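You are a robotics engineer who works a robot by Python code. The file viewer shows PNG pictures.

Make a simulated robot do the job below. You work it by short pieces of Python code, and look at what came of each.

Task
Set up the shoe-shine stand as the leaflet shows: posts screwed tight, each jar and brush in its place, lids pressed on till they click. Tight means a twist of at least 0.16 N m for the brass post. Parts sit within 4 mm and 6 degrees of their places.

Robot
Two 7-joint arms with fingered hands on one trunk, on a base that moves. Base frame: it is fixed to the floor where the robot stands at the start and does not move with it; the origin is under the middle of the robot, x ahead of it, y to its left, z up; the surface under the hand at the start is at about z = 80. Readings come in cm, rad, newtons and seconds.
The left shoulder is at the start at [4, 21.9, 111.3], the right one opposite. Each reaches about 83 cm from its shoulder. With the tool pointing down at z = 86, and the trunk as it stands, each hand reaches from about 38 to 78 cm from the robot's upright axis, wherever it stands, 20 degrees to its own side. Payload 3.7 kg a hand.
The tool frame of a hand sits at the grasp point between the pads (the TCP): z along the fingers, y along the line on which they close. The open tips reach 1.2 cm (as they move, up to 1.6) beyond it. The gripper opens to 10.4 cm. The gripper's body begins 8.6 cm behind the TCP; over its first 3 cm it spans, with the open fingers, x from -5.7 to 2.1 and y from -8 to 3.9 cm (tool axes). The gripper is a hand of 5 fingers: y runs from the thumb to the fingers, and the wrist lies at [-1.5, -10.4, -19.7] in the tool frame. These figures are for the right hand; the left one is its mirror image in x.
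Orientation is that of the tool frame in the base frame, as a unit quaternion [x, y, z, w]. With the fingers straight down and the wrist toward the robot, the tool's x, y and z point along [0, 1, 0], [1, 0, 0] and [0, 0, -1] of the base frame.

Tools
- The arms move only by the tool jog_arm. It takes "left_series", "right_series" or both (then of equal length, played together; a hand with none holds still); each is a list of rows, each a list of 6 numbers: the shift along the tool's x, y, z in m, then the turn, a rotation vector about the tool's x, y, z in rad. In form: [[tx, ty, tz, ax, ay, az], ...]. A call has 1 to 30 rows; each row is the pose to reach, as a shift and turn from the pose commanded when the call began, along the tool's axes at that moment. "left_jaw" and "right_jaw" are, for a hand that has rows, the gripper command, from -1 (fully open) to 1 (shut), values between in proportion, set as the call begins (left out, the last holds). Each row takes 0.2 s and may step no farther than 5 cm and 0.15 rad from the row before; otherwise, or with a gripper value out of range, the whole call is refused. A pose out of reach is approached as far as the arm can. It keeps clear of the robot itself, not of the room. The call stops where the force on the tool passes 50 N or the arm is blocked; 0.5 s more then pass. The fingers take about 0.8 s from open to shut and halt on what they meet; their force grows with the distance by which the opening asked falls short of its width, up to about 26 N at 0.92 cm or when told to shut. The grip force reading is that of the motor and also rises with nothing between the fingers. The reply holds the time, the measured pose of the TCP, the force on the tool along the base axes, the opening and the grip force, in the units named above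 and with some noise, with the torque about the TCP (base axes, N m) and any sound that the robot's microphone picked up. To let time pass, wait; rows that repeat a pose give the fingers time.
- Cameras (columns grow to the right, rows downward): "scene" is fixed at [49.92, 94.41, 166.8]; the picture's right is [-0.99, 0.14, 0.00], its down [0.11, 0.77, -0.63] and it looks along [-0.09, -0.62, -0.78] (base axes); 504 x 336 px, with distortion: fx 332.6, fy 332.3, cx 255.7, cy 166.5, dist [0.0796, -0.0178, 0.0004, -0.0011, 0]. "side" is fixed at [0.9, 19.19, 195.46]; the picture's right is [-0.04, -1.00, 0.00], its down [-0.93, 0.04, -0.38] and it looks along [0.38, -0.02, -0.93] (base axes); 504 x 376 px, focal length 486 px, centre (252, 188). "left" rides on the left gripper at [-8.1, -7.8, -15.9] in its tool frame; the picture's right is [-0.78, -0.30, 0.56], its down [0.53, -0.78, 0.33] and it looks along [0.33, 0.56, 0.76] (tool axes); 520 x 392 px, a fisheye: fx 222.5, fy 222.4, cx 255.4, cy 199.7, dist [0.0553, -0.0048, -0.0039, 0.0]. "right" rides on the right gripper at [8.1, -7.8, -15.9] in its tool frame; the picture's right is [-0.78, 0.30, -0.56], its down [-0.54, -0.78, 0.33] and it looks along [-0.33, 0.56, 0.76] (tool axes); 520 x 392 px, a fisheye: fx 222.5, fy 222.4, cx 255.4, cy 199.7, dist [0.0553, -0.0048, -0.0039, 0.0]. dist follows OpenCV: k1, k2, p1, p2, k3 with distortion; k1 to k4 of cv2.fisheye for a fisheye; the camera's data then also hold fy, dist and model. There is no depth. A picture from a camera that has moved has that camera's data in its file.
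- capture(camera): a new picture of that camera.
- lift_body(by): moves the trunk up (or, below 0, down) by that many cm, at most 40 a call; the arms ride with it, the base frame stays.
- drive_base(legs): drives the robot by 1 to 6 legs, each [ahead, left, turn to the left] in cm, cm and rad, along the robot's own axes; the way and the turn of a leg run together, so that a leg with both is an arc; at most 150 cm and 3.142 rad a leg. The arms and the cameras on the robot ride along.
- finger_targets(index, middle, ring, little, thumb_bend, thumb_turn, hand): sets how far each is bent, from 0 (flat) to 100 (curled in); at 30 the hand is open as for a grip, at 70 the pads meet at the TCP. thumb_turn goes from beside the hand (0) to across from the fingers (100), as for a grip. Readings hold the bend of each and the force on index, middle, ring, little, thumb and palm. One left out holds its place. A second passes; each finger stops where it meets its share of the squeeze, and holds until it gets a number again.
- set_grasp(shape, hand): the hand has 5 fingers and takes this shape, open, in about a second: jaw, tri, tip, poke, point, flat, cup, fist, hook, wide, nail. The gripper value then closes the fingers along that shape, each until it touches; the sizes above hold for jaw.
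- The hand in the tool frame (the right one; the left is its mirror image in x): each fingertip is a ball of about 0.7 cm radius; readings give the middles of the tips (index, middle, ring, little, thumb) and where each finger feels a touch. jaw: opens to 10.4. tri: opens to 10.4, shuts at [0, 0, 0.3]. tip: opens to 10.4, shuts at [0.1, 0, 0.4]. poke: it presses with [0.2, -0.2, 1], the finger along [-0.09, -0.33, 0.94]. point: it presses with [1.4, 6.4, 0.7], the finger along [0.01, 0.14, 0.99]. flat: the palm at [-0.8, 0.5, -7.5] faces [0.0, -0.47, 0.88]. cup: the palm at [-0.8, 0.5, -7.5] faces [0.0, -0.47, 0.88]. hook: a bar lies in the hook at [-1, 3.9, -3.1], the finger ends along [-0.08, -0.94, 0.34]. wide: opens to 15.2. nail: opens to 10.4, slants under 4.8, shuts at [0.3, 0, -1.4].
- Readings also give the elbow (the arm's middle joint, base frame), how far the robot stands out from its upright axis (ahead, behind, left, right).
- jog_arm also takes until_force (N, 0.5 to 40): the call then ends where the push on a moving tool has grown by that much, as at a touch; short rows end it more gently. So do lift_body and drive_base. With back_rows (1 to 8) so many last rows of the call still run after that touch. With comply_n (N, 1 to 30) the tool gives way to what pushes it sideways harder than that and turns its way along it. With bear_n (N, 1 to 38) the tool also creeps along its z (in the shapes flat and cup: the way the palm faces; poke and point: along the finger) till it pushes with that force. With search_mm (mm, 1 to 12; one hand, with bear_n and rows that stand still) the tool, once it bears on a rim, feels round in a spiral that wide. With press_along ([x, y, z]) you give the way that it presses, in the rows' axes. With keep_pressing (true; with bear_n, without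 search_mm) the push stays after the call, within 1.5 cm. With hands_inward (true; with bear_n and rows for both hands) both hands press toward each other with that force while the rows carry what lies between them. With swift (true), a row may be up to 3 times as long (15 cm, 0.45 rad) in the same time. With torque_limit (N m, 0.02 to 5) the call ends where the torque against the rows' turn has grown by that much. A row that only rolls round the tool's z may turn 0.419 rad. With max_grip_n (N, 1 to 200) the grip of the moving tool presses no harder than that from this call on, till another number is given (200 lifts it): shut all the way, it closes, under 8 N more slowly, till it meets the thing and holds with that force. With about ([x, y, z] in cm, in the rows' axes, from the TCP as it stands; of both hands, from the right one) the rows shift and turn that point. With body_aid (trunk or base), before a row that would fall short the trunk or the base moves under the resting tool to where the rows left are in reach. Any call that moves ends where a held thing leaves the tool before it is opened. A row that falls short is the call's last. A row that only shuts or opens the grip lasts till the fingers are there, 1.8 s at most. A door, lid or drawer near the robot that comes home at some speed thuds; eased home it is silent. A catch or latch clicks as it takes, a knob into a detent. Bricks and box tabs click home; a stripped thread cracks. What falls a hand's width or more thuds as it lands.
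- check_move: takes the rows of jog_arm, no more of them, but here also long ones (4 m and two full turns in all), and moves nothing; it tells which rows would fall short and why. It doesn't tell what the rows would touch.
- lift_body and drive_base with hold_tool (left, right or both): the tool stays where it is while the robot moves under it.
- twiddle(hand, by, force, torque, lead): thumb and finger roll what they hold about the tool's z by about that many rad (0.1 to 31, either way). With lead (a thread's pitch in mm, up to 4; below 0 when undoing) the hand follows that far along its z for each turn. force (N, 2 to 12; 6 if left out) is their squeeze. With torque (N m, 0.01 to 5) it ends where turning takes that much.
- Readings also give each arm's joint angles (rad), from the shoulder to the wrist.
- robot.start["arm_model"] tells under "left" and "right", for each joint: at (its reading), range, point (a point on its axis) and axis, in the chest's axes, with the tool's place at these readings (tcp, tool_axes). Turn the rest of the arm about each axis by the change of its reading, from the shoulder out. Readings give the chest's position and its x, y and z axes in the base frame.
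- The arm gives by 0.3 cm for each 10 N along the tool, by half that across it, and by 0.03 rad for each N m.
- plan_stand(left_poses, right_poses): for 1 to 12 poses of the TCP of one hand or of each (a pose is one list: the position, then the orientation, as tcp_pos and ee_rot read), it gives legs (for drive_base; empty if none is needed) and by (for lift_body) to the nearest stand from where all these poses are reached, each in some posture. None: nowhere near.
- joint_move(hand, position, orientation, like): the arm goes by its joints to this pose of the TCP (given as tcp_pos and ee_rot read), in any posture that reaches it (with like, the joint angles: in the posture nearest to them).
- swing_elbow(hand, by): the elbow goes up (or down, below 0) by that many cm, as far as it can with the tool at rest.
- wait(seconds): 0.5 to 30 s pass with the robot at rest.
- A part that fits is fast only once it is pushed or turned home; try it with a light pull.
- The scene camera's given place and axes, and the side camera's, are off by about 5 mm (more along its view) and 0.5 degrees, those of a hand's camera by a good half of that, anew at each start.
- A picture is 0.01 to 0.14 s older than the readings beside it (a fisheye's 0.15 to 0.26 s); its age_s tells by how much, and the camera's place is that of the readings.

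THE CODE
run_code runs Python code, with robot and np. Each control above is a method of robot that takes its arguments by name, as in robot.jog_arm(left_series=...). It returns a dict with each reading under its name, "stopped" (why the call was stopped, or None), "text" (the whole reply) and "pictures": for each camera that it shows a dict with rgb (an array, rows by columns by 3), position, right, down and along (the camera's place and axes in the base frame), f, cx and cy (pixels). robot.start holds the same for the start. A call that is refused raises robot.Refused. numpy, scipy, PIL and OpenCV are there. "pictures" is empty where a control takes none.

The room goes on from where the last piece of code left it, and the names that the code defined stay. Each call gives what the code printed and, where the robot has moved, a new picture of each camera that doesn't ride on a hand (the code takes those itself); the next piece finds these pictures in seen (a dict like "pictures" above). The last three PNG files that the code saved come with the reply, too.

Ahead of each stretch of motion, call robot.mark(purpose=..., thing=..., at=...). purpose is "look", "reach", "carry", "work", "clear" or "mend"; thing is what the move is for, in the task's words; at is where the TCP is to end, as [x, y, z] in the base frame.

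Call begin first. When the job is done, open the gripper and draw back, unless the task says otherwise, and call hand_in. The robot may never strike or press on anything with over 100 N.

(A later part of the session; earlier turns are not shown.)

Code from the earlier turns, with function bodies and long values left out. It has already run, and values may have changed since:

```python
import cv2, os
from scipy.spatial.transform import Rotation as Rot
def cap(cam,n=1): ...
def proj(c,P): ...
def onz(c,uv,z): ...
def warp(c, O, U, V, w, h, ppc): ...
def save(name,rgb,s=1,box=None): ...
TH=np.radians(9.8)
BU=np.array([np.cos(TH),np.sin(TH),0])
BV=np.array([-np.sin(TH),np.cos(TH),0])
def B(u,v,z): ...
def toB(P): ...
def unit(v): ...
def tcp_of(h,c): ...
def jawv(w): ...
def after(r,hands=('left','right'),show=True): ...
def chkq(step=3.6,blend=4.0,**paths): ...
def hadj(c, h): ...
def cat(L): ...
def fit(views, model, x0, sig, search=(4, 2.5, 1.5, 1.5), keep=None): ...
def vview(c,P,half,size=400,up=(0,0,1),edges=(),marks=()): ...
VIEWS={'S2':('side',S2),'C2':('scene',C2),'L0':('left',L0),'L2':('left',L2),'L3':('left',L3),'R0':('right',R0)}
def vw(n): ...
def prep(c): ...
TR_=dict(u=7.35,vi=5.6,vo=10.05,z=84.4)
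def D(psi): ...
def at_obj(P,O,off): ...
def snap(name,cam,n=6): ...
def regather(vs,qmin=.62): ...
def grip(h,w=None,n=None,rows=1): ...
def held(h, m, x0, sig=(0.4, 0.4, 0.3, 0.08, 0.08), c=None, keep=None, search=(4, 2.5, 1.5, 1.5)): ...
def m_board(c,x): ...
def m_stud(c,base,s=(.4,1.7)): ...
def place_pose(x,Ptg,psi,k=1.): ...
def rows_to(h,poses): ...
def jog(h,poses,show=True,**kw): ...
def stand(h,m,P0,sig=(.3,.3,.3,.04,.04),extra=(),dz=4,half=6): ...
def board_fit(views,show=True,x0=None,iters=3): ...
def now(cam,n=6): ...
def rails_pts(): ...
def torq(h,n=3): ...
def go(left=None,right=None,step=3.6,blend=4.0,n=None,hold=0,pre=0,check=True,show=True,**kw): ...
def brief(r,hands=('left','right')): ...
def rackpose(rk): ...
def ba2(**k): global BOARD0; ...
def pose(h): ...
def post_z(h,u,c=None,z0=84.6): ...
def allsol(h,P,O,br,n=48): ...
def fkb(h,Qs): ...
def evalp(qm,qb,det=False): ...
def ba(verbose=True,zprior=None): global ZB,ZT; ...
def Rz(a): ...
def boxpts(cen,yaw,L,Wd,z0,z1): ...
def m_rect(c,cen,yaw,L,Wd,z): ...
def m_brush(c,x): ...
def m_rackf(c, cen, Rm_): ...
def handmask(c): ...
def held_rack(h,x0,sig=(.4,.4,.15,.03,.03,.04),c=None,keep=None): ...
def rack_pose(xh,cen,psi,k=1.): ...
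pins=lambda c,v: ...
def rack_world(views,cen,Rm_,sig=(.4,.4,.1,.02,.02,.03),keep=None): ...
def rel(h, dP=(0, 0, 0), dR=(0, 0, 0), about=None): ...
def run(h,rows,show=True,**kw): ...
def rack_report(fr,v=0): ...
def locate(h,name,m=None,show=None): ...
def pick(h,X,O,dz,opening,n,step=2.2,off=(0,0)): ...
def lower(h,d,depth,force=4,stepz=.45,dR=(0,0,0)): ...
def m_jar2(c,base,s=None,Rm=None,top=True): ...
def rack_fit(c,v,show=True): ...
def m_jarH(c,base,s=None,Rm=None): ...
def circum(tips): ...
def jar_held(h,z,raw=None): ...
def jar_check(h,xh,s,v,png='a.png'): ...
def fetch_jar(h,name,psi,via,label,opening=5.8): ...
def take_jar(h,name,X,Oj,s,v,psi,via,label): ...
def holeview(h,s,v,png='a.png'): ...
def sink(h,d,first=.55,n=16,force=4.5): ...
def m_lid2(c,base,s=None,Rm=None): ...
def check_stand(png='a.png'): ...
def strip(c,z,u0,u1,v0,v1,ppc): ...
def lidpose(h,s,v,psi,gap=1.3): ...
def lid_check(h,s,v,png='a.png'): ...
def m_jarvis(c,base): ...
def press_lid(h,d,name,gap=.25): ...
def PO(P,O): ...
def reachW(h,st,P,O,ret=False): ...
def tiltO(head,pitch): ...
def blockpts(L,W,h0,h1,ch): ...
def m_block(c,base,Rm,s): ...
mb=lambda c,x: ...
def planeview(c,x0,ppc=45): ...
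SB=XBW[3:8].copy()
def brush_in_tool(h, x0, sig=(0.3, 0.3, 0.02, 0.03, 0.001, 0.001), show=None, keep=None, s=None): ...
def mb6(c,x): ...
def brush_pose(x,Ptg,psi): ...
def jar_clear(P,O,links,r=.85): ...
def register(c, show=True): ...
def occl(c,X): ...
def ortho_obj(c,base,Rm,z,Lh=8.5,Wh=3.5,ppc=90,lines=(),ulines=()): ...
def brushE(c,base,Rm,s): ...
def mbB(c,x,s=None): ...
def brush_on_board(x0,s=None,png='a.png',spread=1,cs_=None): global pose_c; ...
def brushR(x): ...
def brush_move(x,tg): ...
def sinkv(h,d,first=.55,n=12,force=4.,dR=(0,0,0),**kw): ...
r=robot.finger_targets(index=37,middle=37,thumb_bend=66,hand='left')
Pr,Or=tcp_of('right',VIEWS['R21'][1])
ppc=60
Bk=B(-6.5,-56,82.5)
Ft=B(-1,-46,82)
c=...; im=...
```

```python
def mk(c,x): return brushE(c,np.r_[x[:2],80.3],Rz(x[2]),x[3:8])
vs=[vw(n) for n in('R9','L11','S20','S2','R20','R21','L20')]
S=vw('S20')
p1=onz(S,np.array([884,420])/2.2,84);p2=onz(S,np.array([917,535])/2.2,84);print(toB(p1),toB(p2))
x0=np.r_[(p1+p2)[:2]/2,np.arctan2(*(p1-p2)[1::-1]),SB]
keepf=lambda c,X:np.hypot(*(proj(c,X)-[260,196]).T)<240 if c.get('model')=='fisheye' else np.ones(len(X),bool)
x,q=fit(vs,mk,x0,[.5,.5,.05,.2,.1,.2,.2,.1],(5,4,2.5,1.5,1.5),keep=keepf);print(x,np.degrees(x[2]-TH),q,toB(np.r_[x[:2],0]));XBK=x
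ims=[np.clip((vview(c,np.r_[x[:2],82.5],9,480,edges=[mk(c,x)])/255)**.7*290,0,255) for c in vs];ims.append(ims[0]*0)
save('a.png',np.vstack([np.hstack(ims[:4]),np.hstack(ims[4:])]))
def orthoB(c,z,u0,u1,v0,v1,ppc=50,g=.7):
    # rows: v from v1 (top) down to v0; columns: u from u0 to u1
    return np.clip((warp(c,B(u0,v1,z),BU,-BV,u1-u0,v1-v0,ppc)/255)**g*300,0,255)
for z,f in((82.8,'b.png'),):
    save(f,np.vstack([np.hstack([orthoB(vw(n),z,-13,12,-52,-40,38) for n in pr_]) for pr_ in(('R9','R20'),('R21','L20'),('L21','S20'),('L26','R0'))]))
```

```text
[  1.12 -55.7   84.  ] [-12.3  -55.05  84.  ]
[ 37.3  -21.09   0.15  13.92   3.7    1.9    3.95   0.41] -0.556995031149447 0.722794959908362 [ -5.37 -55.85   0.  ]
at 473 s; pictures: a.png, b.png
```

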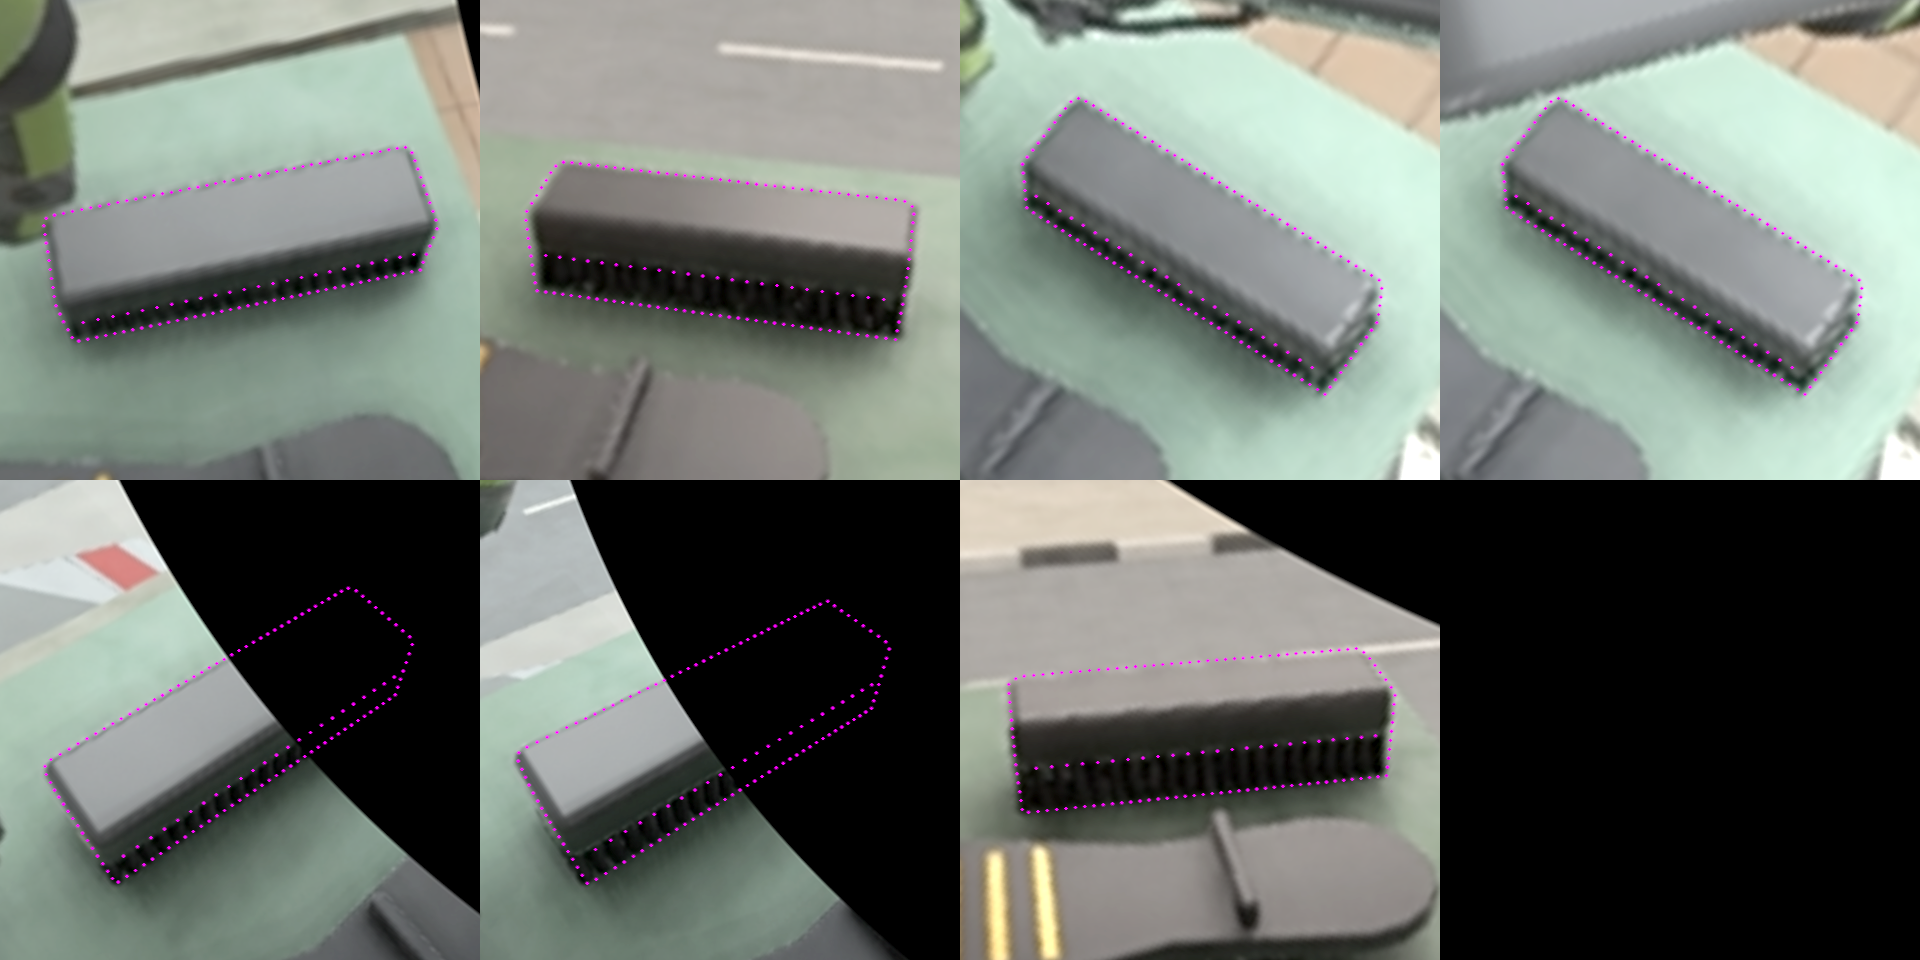

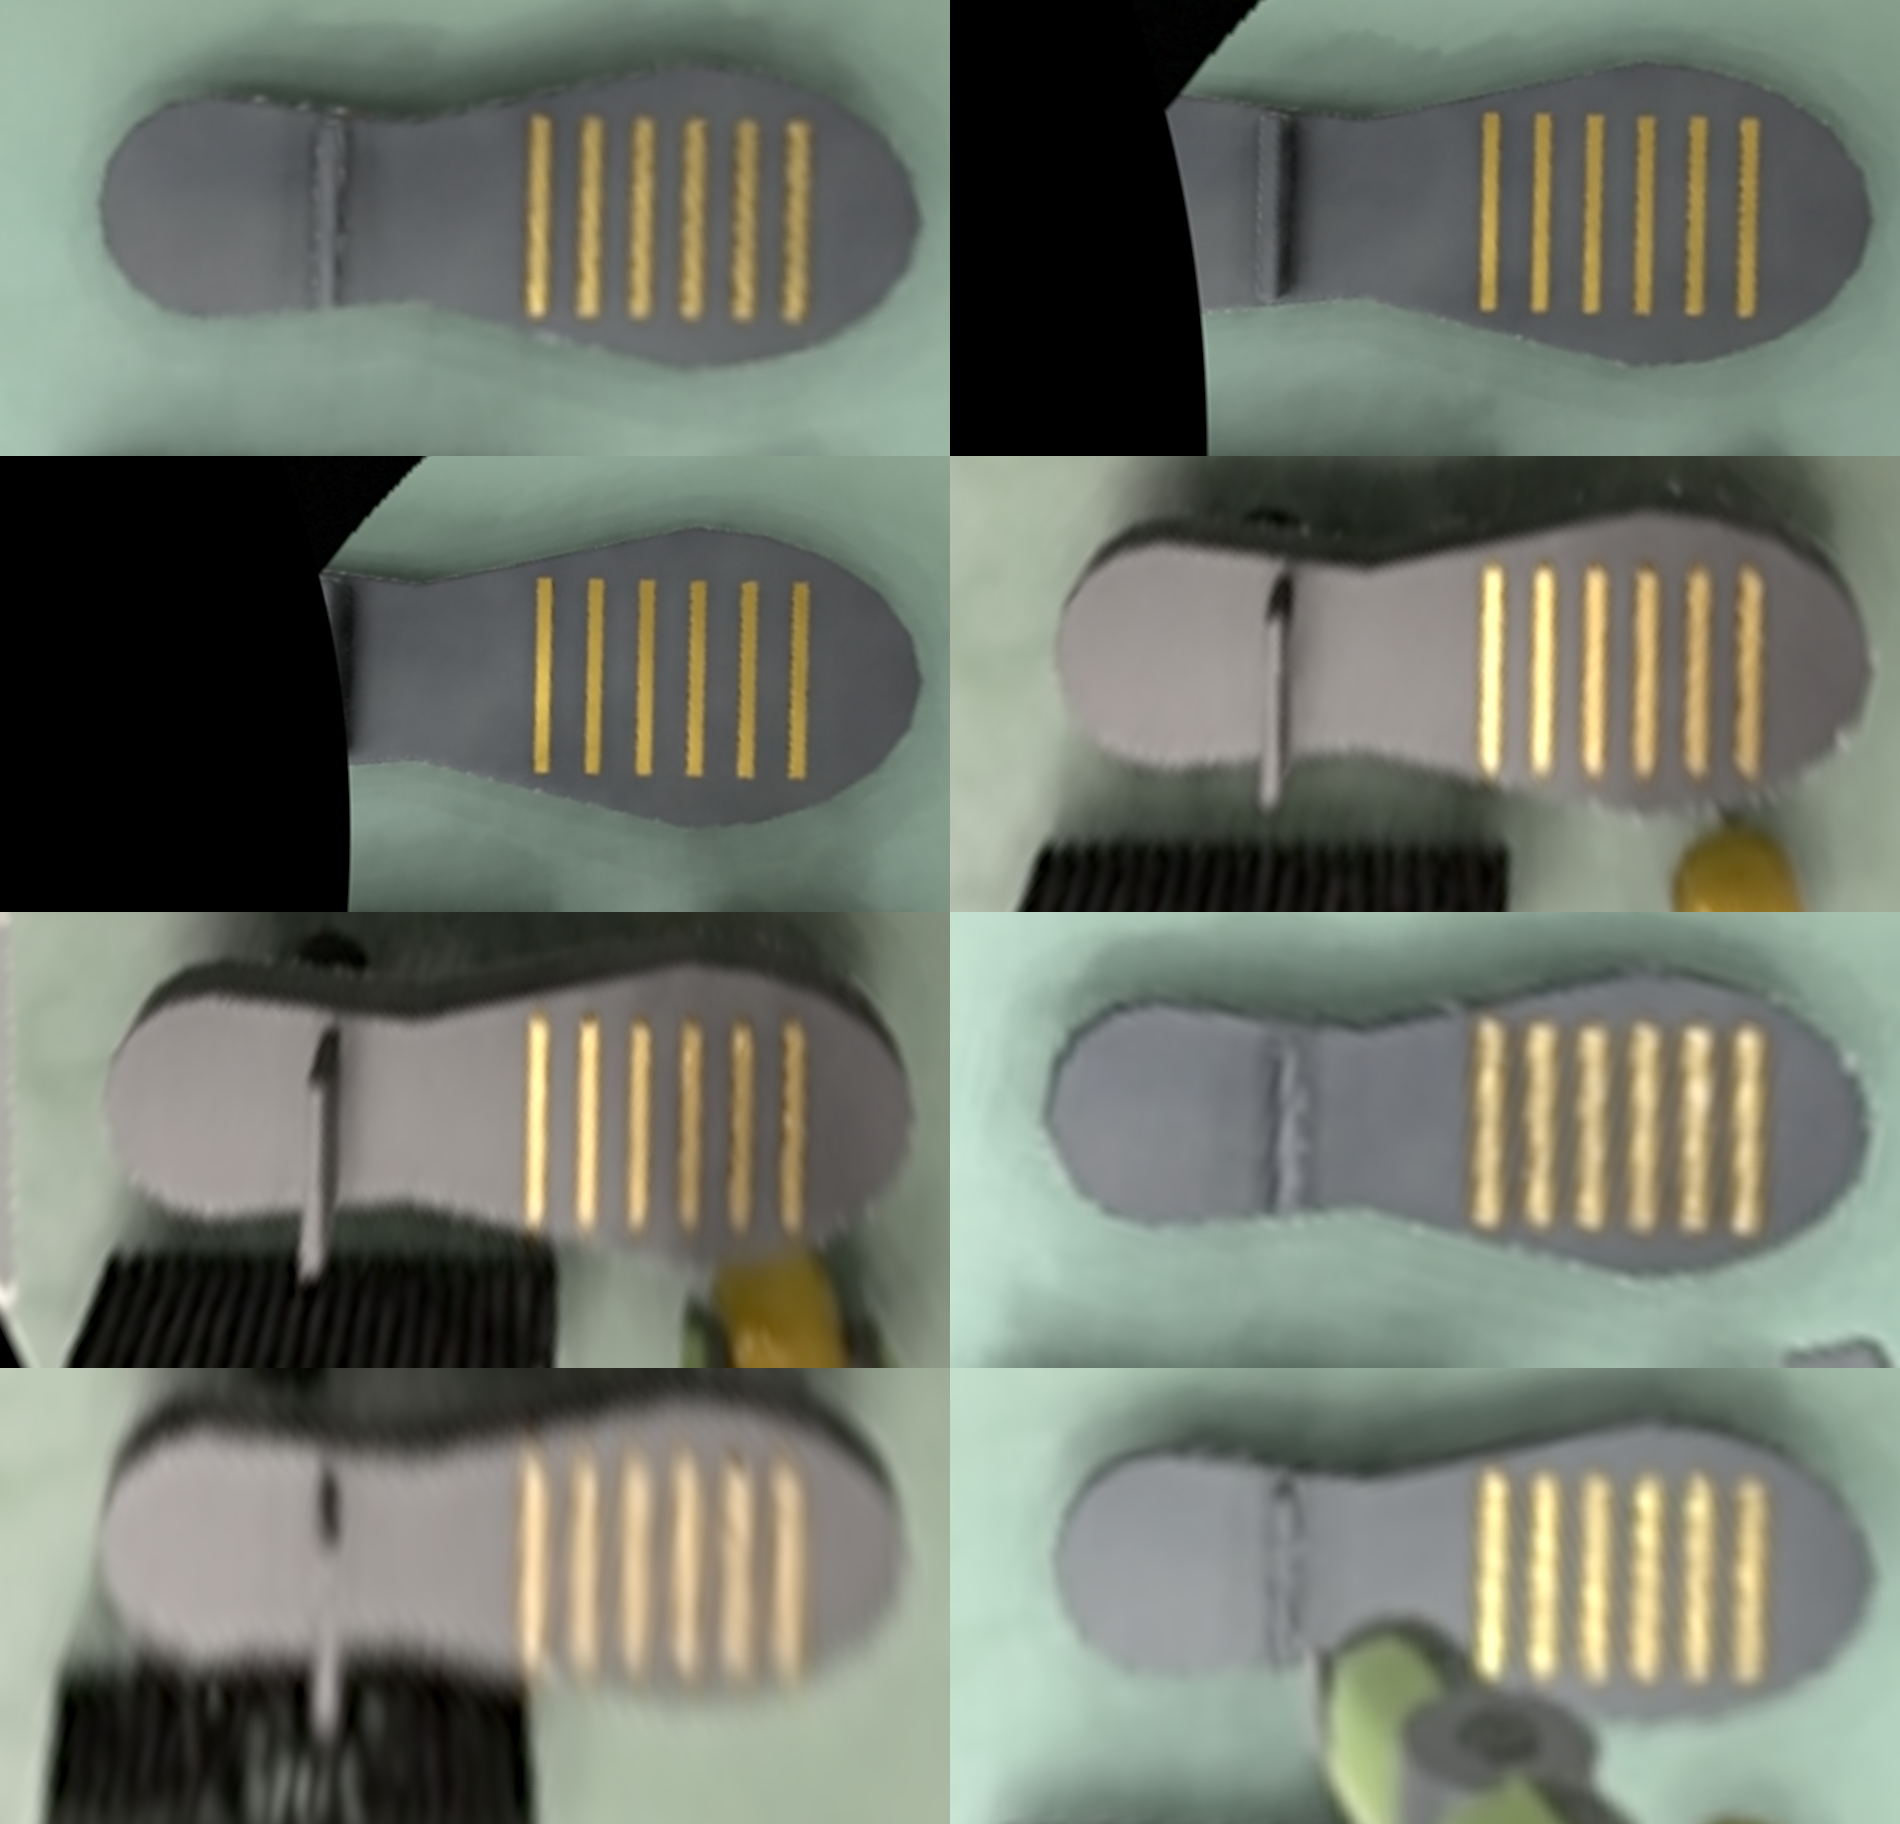

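```python
psk=np.degrees(XBK[2]-TH)-90
Ok=D(psk)@Rot.from_euler('x',np.radians(3)).as_matrix();print(Ok[:,2]@BV)
Kc=np.r_[XBK[:2],0];gk=Kc-D(psk)@[-1.5,0,0]
pl=toB(pose('left')[0]);Ol=pose('left')[1]
pre=np.r_[gk[0],gk[1]+19,90.5]
Lp=[(B(pl[0]+.1,pl[1]+.25,92),Ol),(B(pl[0],pl[1],99),Ol),(B(0,-28,98),Ok),(pre,Ok)]
t=chkq(left=Lp,blend=2.5);print(t)
assert t.startswith('every')
robot.mark(purpose='reach',thing='black brush',at=np.r_[gk[:2],90.5].tolist())
r=go(left=Lp,blend=2.5,hold=1)
snap('L27','left');snap('S27','side');snap('C27','scene')
print(r['stands out'],r['robot x, y, heading'],r['left_elbow'],r['right_elbow'])
save('a.png',vw('L27')['rgb'],2.2)
```

```text
0.052333483242895905
every row is in reach
left B [ -0.84 -36.98  90.61] psi -90.2 z [-0.    0.05 -1.  ] F [0.1, -0.9, -0.6] T [0.03, -0.01, 0.01] gap 4.85 ff [0.1, 0.1, 0.0, 0.1, 0.0, 0.0] q [ 1.5  -0.16 -1.53  1.35  1.43 -1.01  0.11]
[67.5, 36.8, 28.0, 31.8] [-0.0, 21.89, 0.001] [34.93, 36.64, 109.96] [32.84, -1.51, 125.05]
at 477 s; pictures: scene, side, a.png
```

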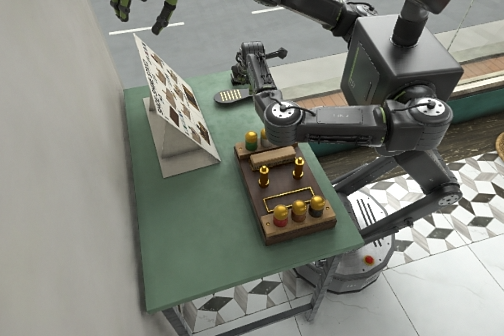

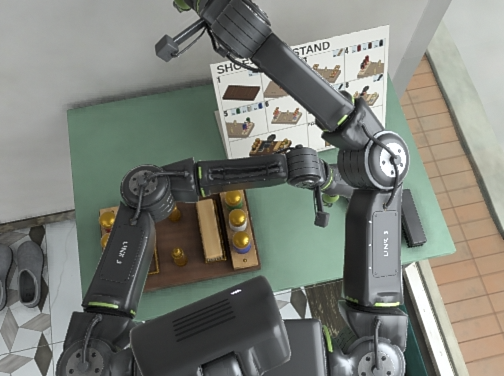

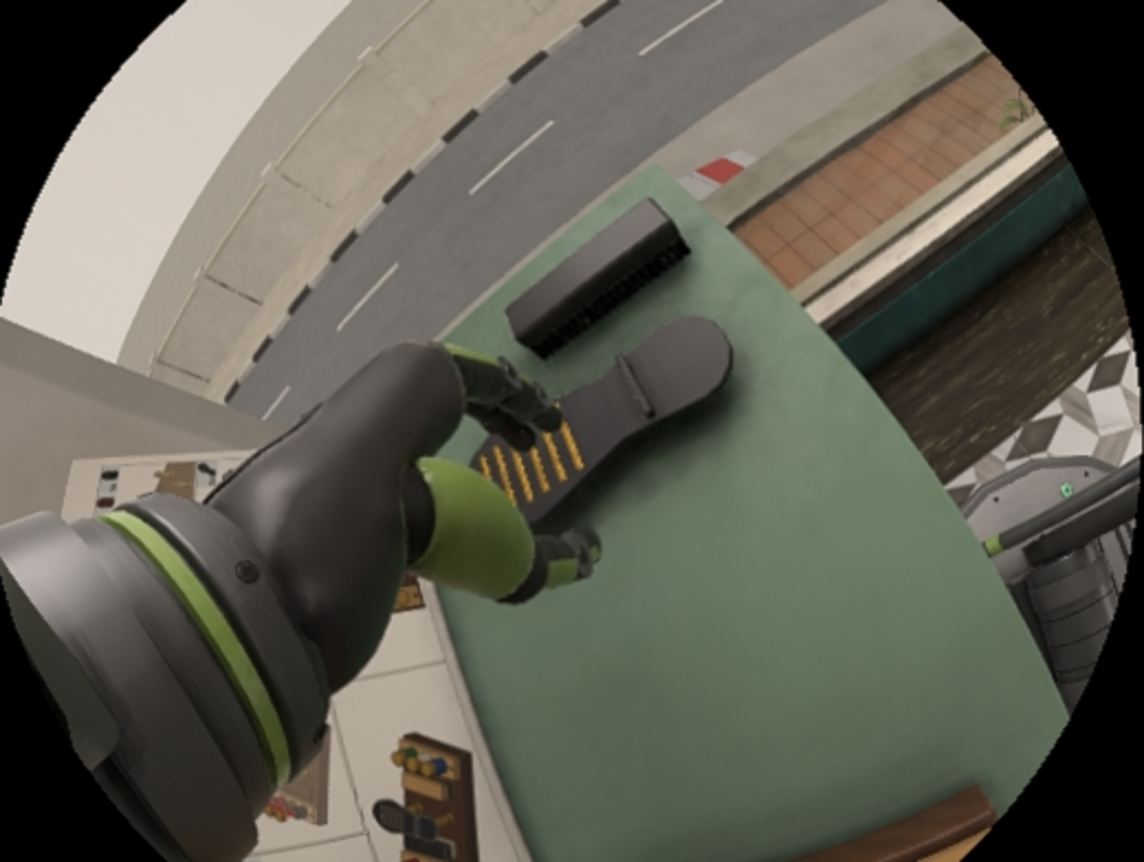

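```python
r=robot.drive_base(legs=[[0,-19,0]]);after(r,('left',));print(r['robot x, y, heading'],r['stands out'],r['right_elbow'])
r=robot.set_grasp(shape='tri',hand='left');after(r,('left',));print(r['left_fingertips'])
snap('L28','left');snap('S28','side')
c=vw('L28');x,q=fit([c],lambda c,y:mk(c,np.r_[y,XBK[3:]]),XBK[:3],[.4,.4,.03]);print(x,np.degrees(x[2]-TH),q,toB(np.r_[x[:2],0]));XK2=x
save('a.png',np.clip((vview(c,np.r_[x[:2],82.5],10,900,edges=[mk(c,np.r_[x,XBK[3:]])])/255)**.7*290,0,255))
```

```text
left B [ -3.82 -55.74  90.63] psi -90.2 z [-0.01  0.05 -1.  ] F [0.2, 0.8, -0.1] T [-0.02, 0.01, 0.0] gap 4.85 ff [0.1, 0.0, 0.1, 0.1, 0.0, 0.0] q [ 1.5  -0.17 -1.53  1.35  1.43 -1.01  0.1 ]
[0.2, 3.26, 0.004] [67.6, 36.8, 28.0, 31.9] [32.78, -20.44, 125.08]
left B [ -3.71 -55.61  90.58] psi -90.3 z [-0.01  0.05 -1.  ] F [0.0, 0.9, 0.7] T [0.02, -0.02, 0.04] gap 9.69 ff [0.1, 0.0, 0.1, 0.0, 0.0, 0.0] q [ 1.5  -0.17 -1.53  1.35  1.43 -1.01  0.1 ]
[[-0.94, 5.78, 0.24], [0.88, 5.81, 0.44], [2.37, -0.74, -5.58], [3.67, -0.97, -6.31], [0.05, -5.91, 0.17]]
[ 37.2  -21.21   0.15] -0.4248229382659446 0.8272727272727273 [ -5.49 -55.95   0.  ]
at 481 s; pictures: scene, side, a.png
```

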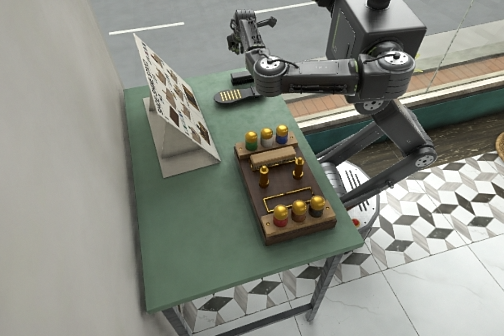

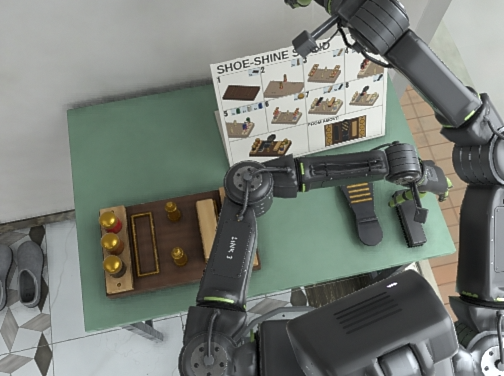

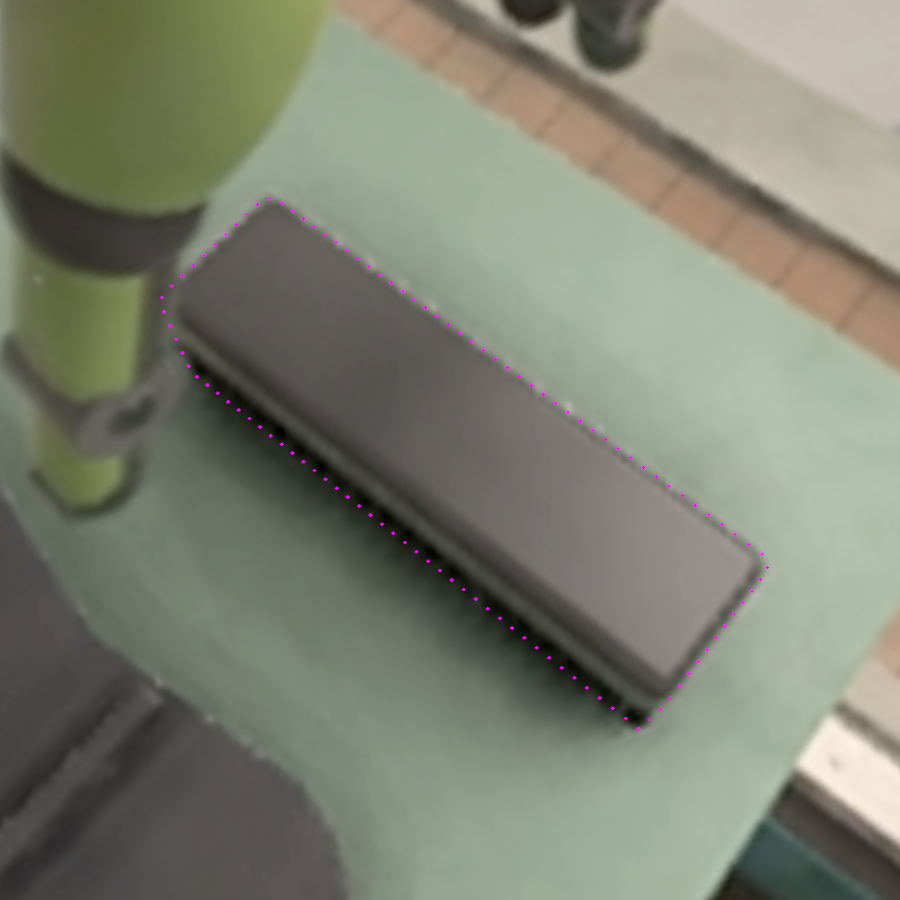

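```python
psk=np.degrees(XK2[2]-TH)-90;Ok=D(psk)@Rot.from_euler('x',np.radians(3)).as_matrix()
Kc=np.r_[.7*XK2[:2]+.3*XBK[:2],82.95];gk=Kc-Ok@[-1.4,-.1,.35];print(toB(gk))
robot.mark(purpose='reach',thing='black brush',at=gk.tolist())
r=go(left=[(np.r_[gk[:2],87],Ok),(gk,Ok)],step=1.9,blend=1.5,hold=1,left_jaw=jawv(5.2))
SK=np.array([13.95,3.78,2.0,3.9,.4])
def brush_tool(x0,s,sig=(.3,.3,.1,.03,.03,.03),show=None):
    global pose_c
    raw=prep(cap('left',6));cc=hadj(raw,'left');P,O=pose_c=tcp_of('left',raw)
    def fr(x): return P+O@x[:3],O@Rot.from_rotvec([x[4],x[5],0]).as_matrix()@Rz(x[3])@np.diag([1,-1,-1.])
    mod=lambda c,x:brushE(c,*fr(x),s)
    x,q=fit([cc],mod,x0,sig,keep=occl);print('brush in tool',x[:3],'yaw,roll,pitch deg',np.degrees(x[3:]),'q %.2f'%q)
    if show:
        X,T=mod(cc,x);save(show,np.clip((vview(cc,fr(x)[0]+[0,0,2],10,900,edges=[X[occl(cc,X)]])/255)**.7*290,0,255))
    return x
OCC=[((0,-2.8,-8),(0,-3.2,-5.5),2.0),((0,-3.8,-4.5),(0,-3.3,-1.6),1.0),((0,-3.3,-1.6),(0,-2.5,.3),.95),((0,2,-7.5),(1,-6,-14),2.6),((3,1,-6),(3,-6,-14),2.8)]+[((x_,3,-7.5),(x_,4.5,-3.5),1.0) for x_ in(-.9,.9)]+[((x_,4.5,-3.5),(x_,2.4,.4),.95) for x_ in(-.9,.9)]
P,O=pose('left');x0=np.r_[O.T@(np.r_[Kc[:2],80.3]-P),0,np.radians(-3),0];print(x0)
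xk=brush_tool(x0,SK,sig=(.3,.3,.05,.03,.003,.003),show='a.png');print(r['left_fingertips'])
```

```text
[ -4.05 -56.05  83.29]
left B [ -3.97 -56.14  83.25] psi -90.3 z [-0.01  0.05 -1.  ] F [0.6, 0.7, -0.5] T [0.0, -0.01, 0.02] gap 5.13 ff [0.0, 0.1, 0.0, 0.0, 0.0, 0.0] q [ 1.36 -0.19 -1.62  1.3   1.32 -0.92  0.09]
[-1.4  -0.07  2.96  0.   -0.05  0.  ]
brush in tool [-1.44 -0.11  2.99] yaw,roll,pitch deg [ 0.14 -3.    0.02] q 0.76
[[-0.84, 3.35, 0.41], [0.89, 3.3, 0.43], [2.57, -0.7, -5.47], [3.62, -0.82, -6.17], [-0.03, -3.32, 0.25]]
at 483 s; pictures: scene, side, a.png
```

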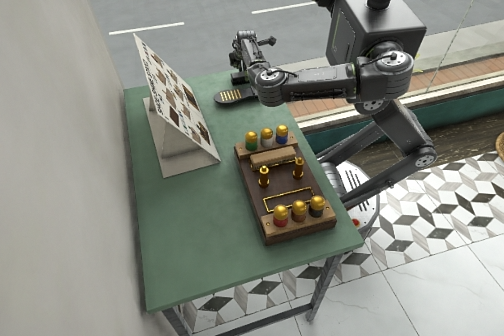

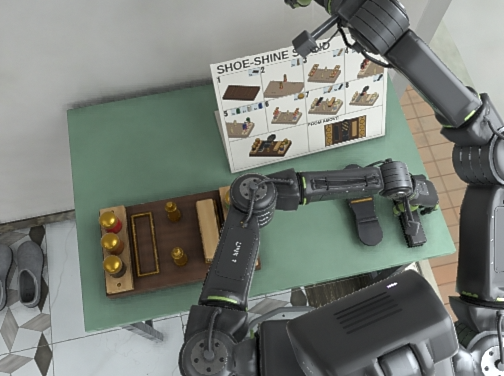

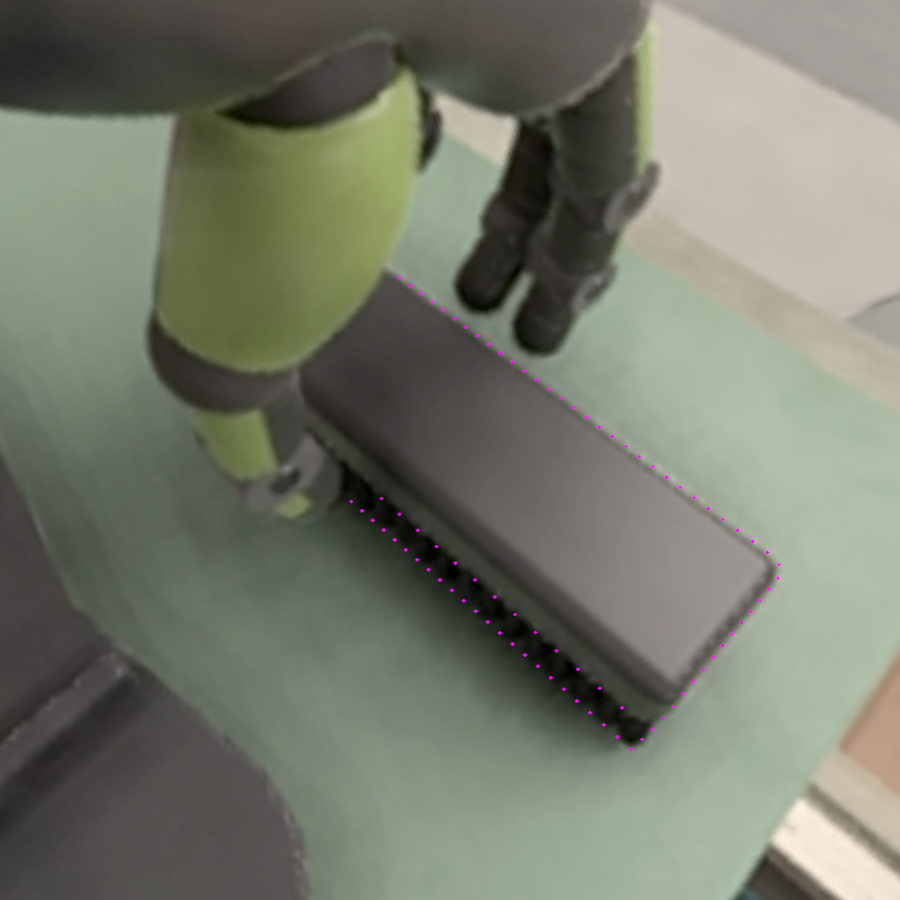

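```python
r=run('left',[[0,-.0014,0,0,0,0]]*5,left_jaw=1,max_grip_n=26);print(r['left_fingertips'],r['left_grip_force'])
xk=brush_tool(xk+[0,.14,0,0,0,0],SK,sig=(.3,.3,.05,.03,.03,.003),show='a.png')
```

```text
+ left_mean force [-0.1, 0.33, 0.18]
 + left_touch [[-0.82, 1.93, 0.38], [0.91, 2.0, 0.37], None, None, [-0.04, -1.98, 0.16]]
left B [ -4.13 -56.01  83.25] psi -90.3 z [-0.01  0.05 -1.  ] F [-0.1, -0.5, -0.3] T [-0.04, 0.01, -0.03] gap 3.13 ff [12.5, 11.4, 0.1, 0.1, 23.9, 0.0] q [ 1.36 -0.18 -1.61  1.3   1.32 -0.92  0.09]
[[-0.85, 2.22, 0.36], [0.94, 2.43, 0.39], [2.48, -0.71, -5.87], [3.66, -0.77, -6.55], [-0.02, -2.51, 0.38]] 26.4
brush in tool [-1.4   0.05  2.99] yaw,roll,pitch deg [ 0.61 -2.37  0.02] q 0.73
at 485 s; pictures: scene, side, a.png
```

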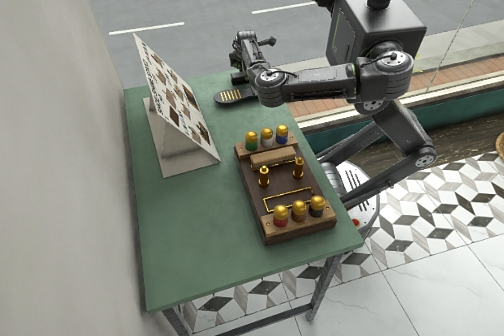

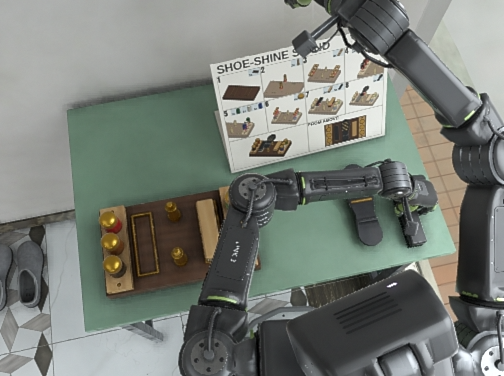

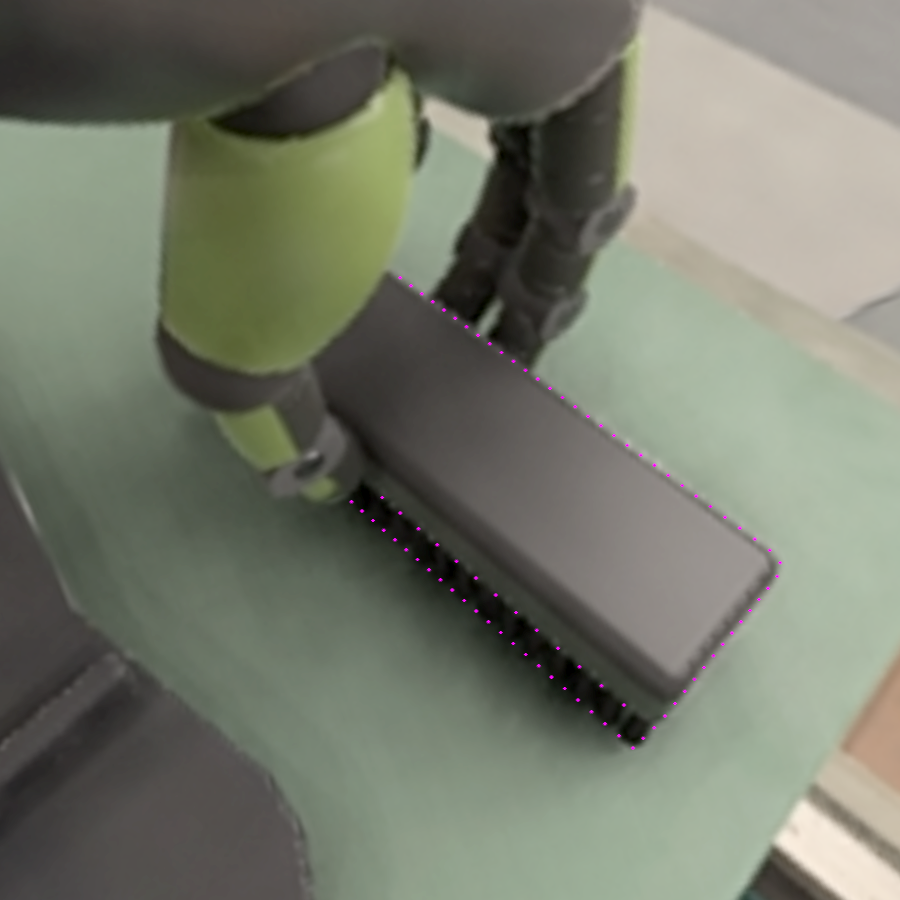

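```python
PH,OH=brush_pose(xk,B(0,7.785,87.0),-90);pl=toB(pose('left')[0]);print(toB(PH))
Lp=[(B(pl[0],pl[1],90),pose('left')[1]),(B(0,-27,99),OH),(np.r_[PH[:2],99.5],OH),(PH,OH)]
t=chkq(left=Lp,blend=3.2,step=3.6);print(t)
robot.mark(purpose='carry',thing='black brush',at=(PH-[0,0,2.8]).tolist())
r=go(left=Lp,blend=3.2,step=3.6,hold=2)
print(r['left_fingertips'],r['left_grip_force'])
xk=brush_tool(xk,SK,sig=(.3,.3,.1,.03,.03,.05),show='b.png')
P,O=pose('left');Rb=O@Rot.from_rotvec([xk[4],xk[5],0]).as_matrix()@Rz(xk[3])@np.diag([1,-1,-1.])
e=Rot.from_matrix(Rz(-TH)@Rb).as_euler('ZYX');x0=np.r_[toB(P+O@xk[:3]),e[0],e[2],e[1]];print(x0[:3],np.degrees(x0[3:]))
xb,cs_=brush_on_board(x0,s=SK)
```

```text
[ 1.4   7.72 89.99]
every row is in reach
 + left_mean force [-0.05, 0.16, -0.74]
 + left_touch [[-0.81, 1.82, 0.44], [0.89, 1.88, 0.32], None, None, [0.03, -2.01, 0.25]]
left B [ 1.4   7.69 89.99] psi -89.6 z [-0.01  0.04 -1.  ] F [-1.6, 0.4, -1.3] T [0.02, -0.05, 0.01] gap 3.04 ff [12.4, 11.5, 0.1, 0.0, 23.9, 0.0] q [ 1.19  1.6  -1.27  1.83  2.14 -1.29 -1.28]
[[-0.86, 2.33, 0.36], [0.94, 2.37, 0.38], [2.44, -0.36, -6.56], [3.75, -0.63, -7.04], [-0.02, -2.51, 0.38]] 26.1
brush in tool [-1.35  0.03  2.97] yaw,roll,pitch deg [ 0.62 -2.47 -0.31] q 0.63
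[ 0.04  7.79 87.06] [-0.23 -0.02  0.44]
 reg [-0.07 -0.14] 0.10 deg
 reg [ 0.39 -1.28] 1.44 deg
q 0.50 [-0.19  8.12 87.42] yaw,roll,pitch [-1.41  1.65  1.24]
q 0.50 [-0.19  8.12 87.41] yaw,roll,pitch [-1.41  1.68  1.2 ]
q 0.50 [-0.19  8.12 87.42] yaw,roll,pitch [-1.36  1.78  1.19]
q 0.49 [-0.18  8.12 87.41] yaw,roll,pitch [-1.37  1.85  1.14]
at 491 s; pictures: scene, side, b.png, a.png
```

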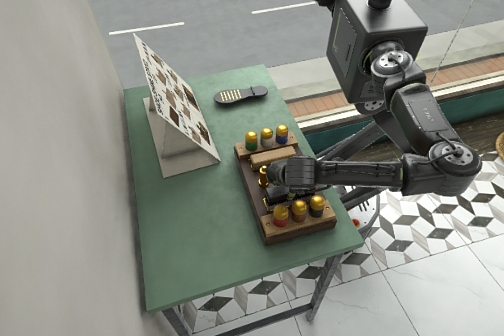

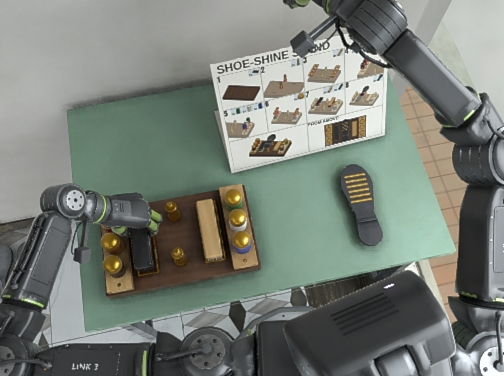

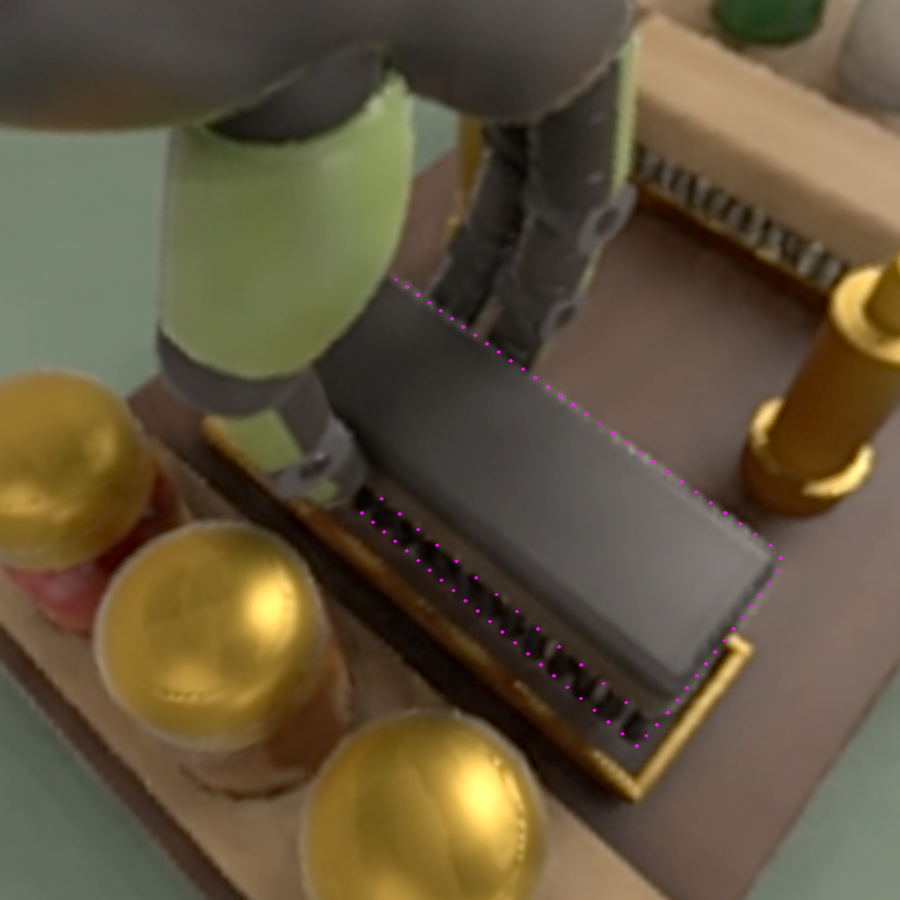

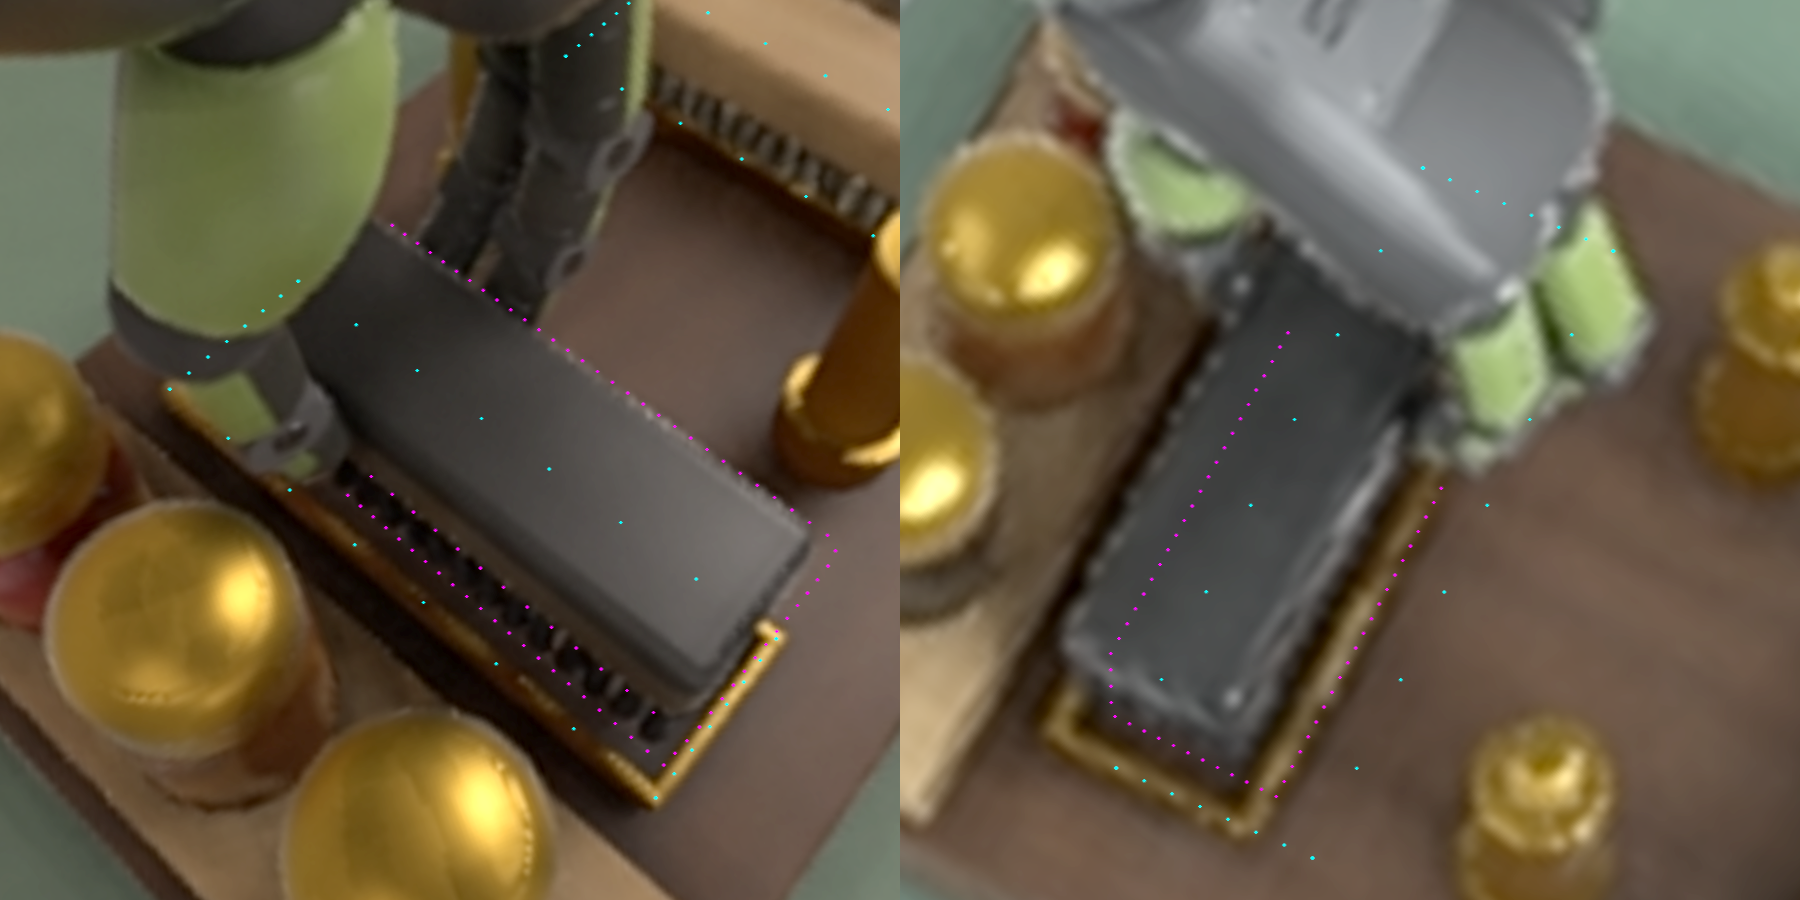

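```python
def trayview(c,vc,z=None,ppc=90):
    z=TR_['z'] if z is None else z
    im=np.clip((warp(c,B(-9,vc+3.6,z),BU,-BV,18,7.2,ppc)/255)**.7*300,0,255).astype(np.uint8).copy()
    for v in(vc+2.195,vc-2.195):
        for xx in range(0,im.shape[1],50): cv2.line(im,(xx,int((vc+3.6-v)*ppc)),(xx+8,int((vc+3.6-v)*ppc)),(0,255,255),1)
    for u in(-7.29,7.29):
        for yy in range(0,im.shape[0],50): cv2.line(im,(int((u+9)*ppc),yy),(int((u+9)*ppc),yy+8),(0,255,255),1)
    return im
raw=prep(cap('left',6));cl=hadj(raw,'left');P,O=tcp_of('left',raw);csd=now('side')
print(toB(P+O@xk[:3]))
save('a.png',np.vstack([trayview(cl,7.785),trayview(csd,7.785)]))
xb,_=brush_on_board(x0,s=SK,cs_=[cl,csd],png='b.png',spread=.3)
```

```text
[ 0.05  7.79 87.09]
q 0.80 [ 0.17  7.9  87.41] yaw,roll,pitch [ 0.78 -0.74 -2.33]
q 0.80 [ 0.17  7.9  87.41] yaw,roll,pitch [ 0.78 -0.74 -2.33]
q 0.80 [ 0.17  7.9  87.41] yaw,roll,pitch [ 0.78 -0.74 -2.32]
q 0.80 [ 0.18  7.9  87.41] yaw,roll,pitch [ 0.79 -0.74 -2.36]
at 491 s; pictures: a.png, b.png
```

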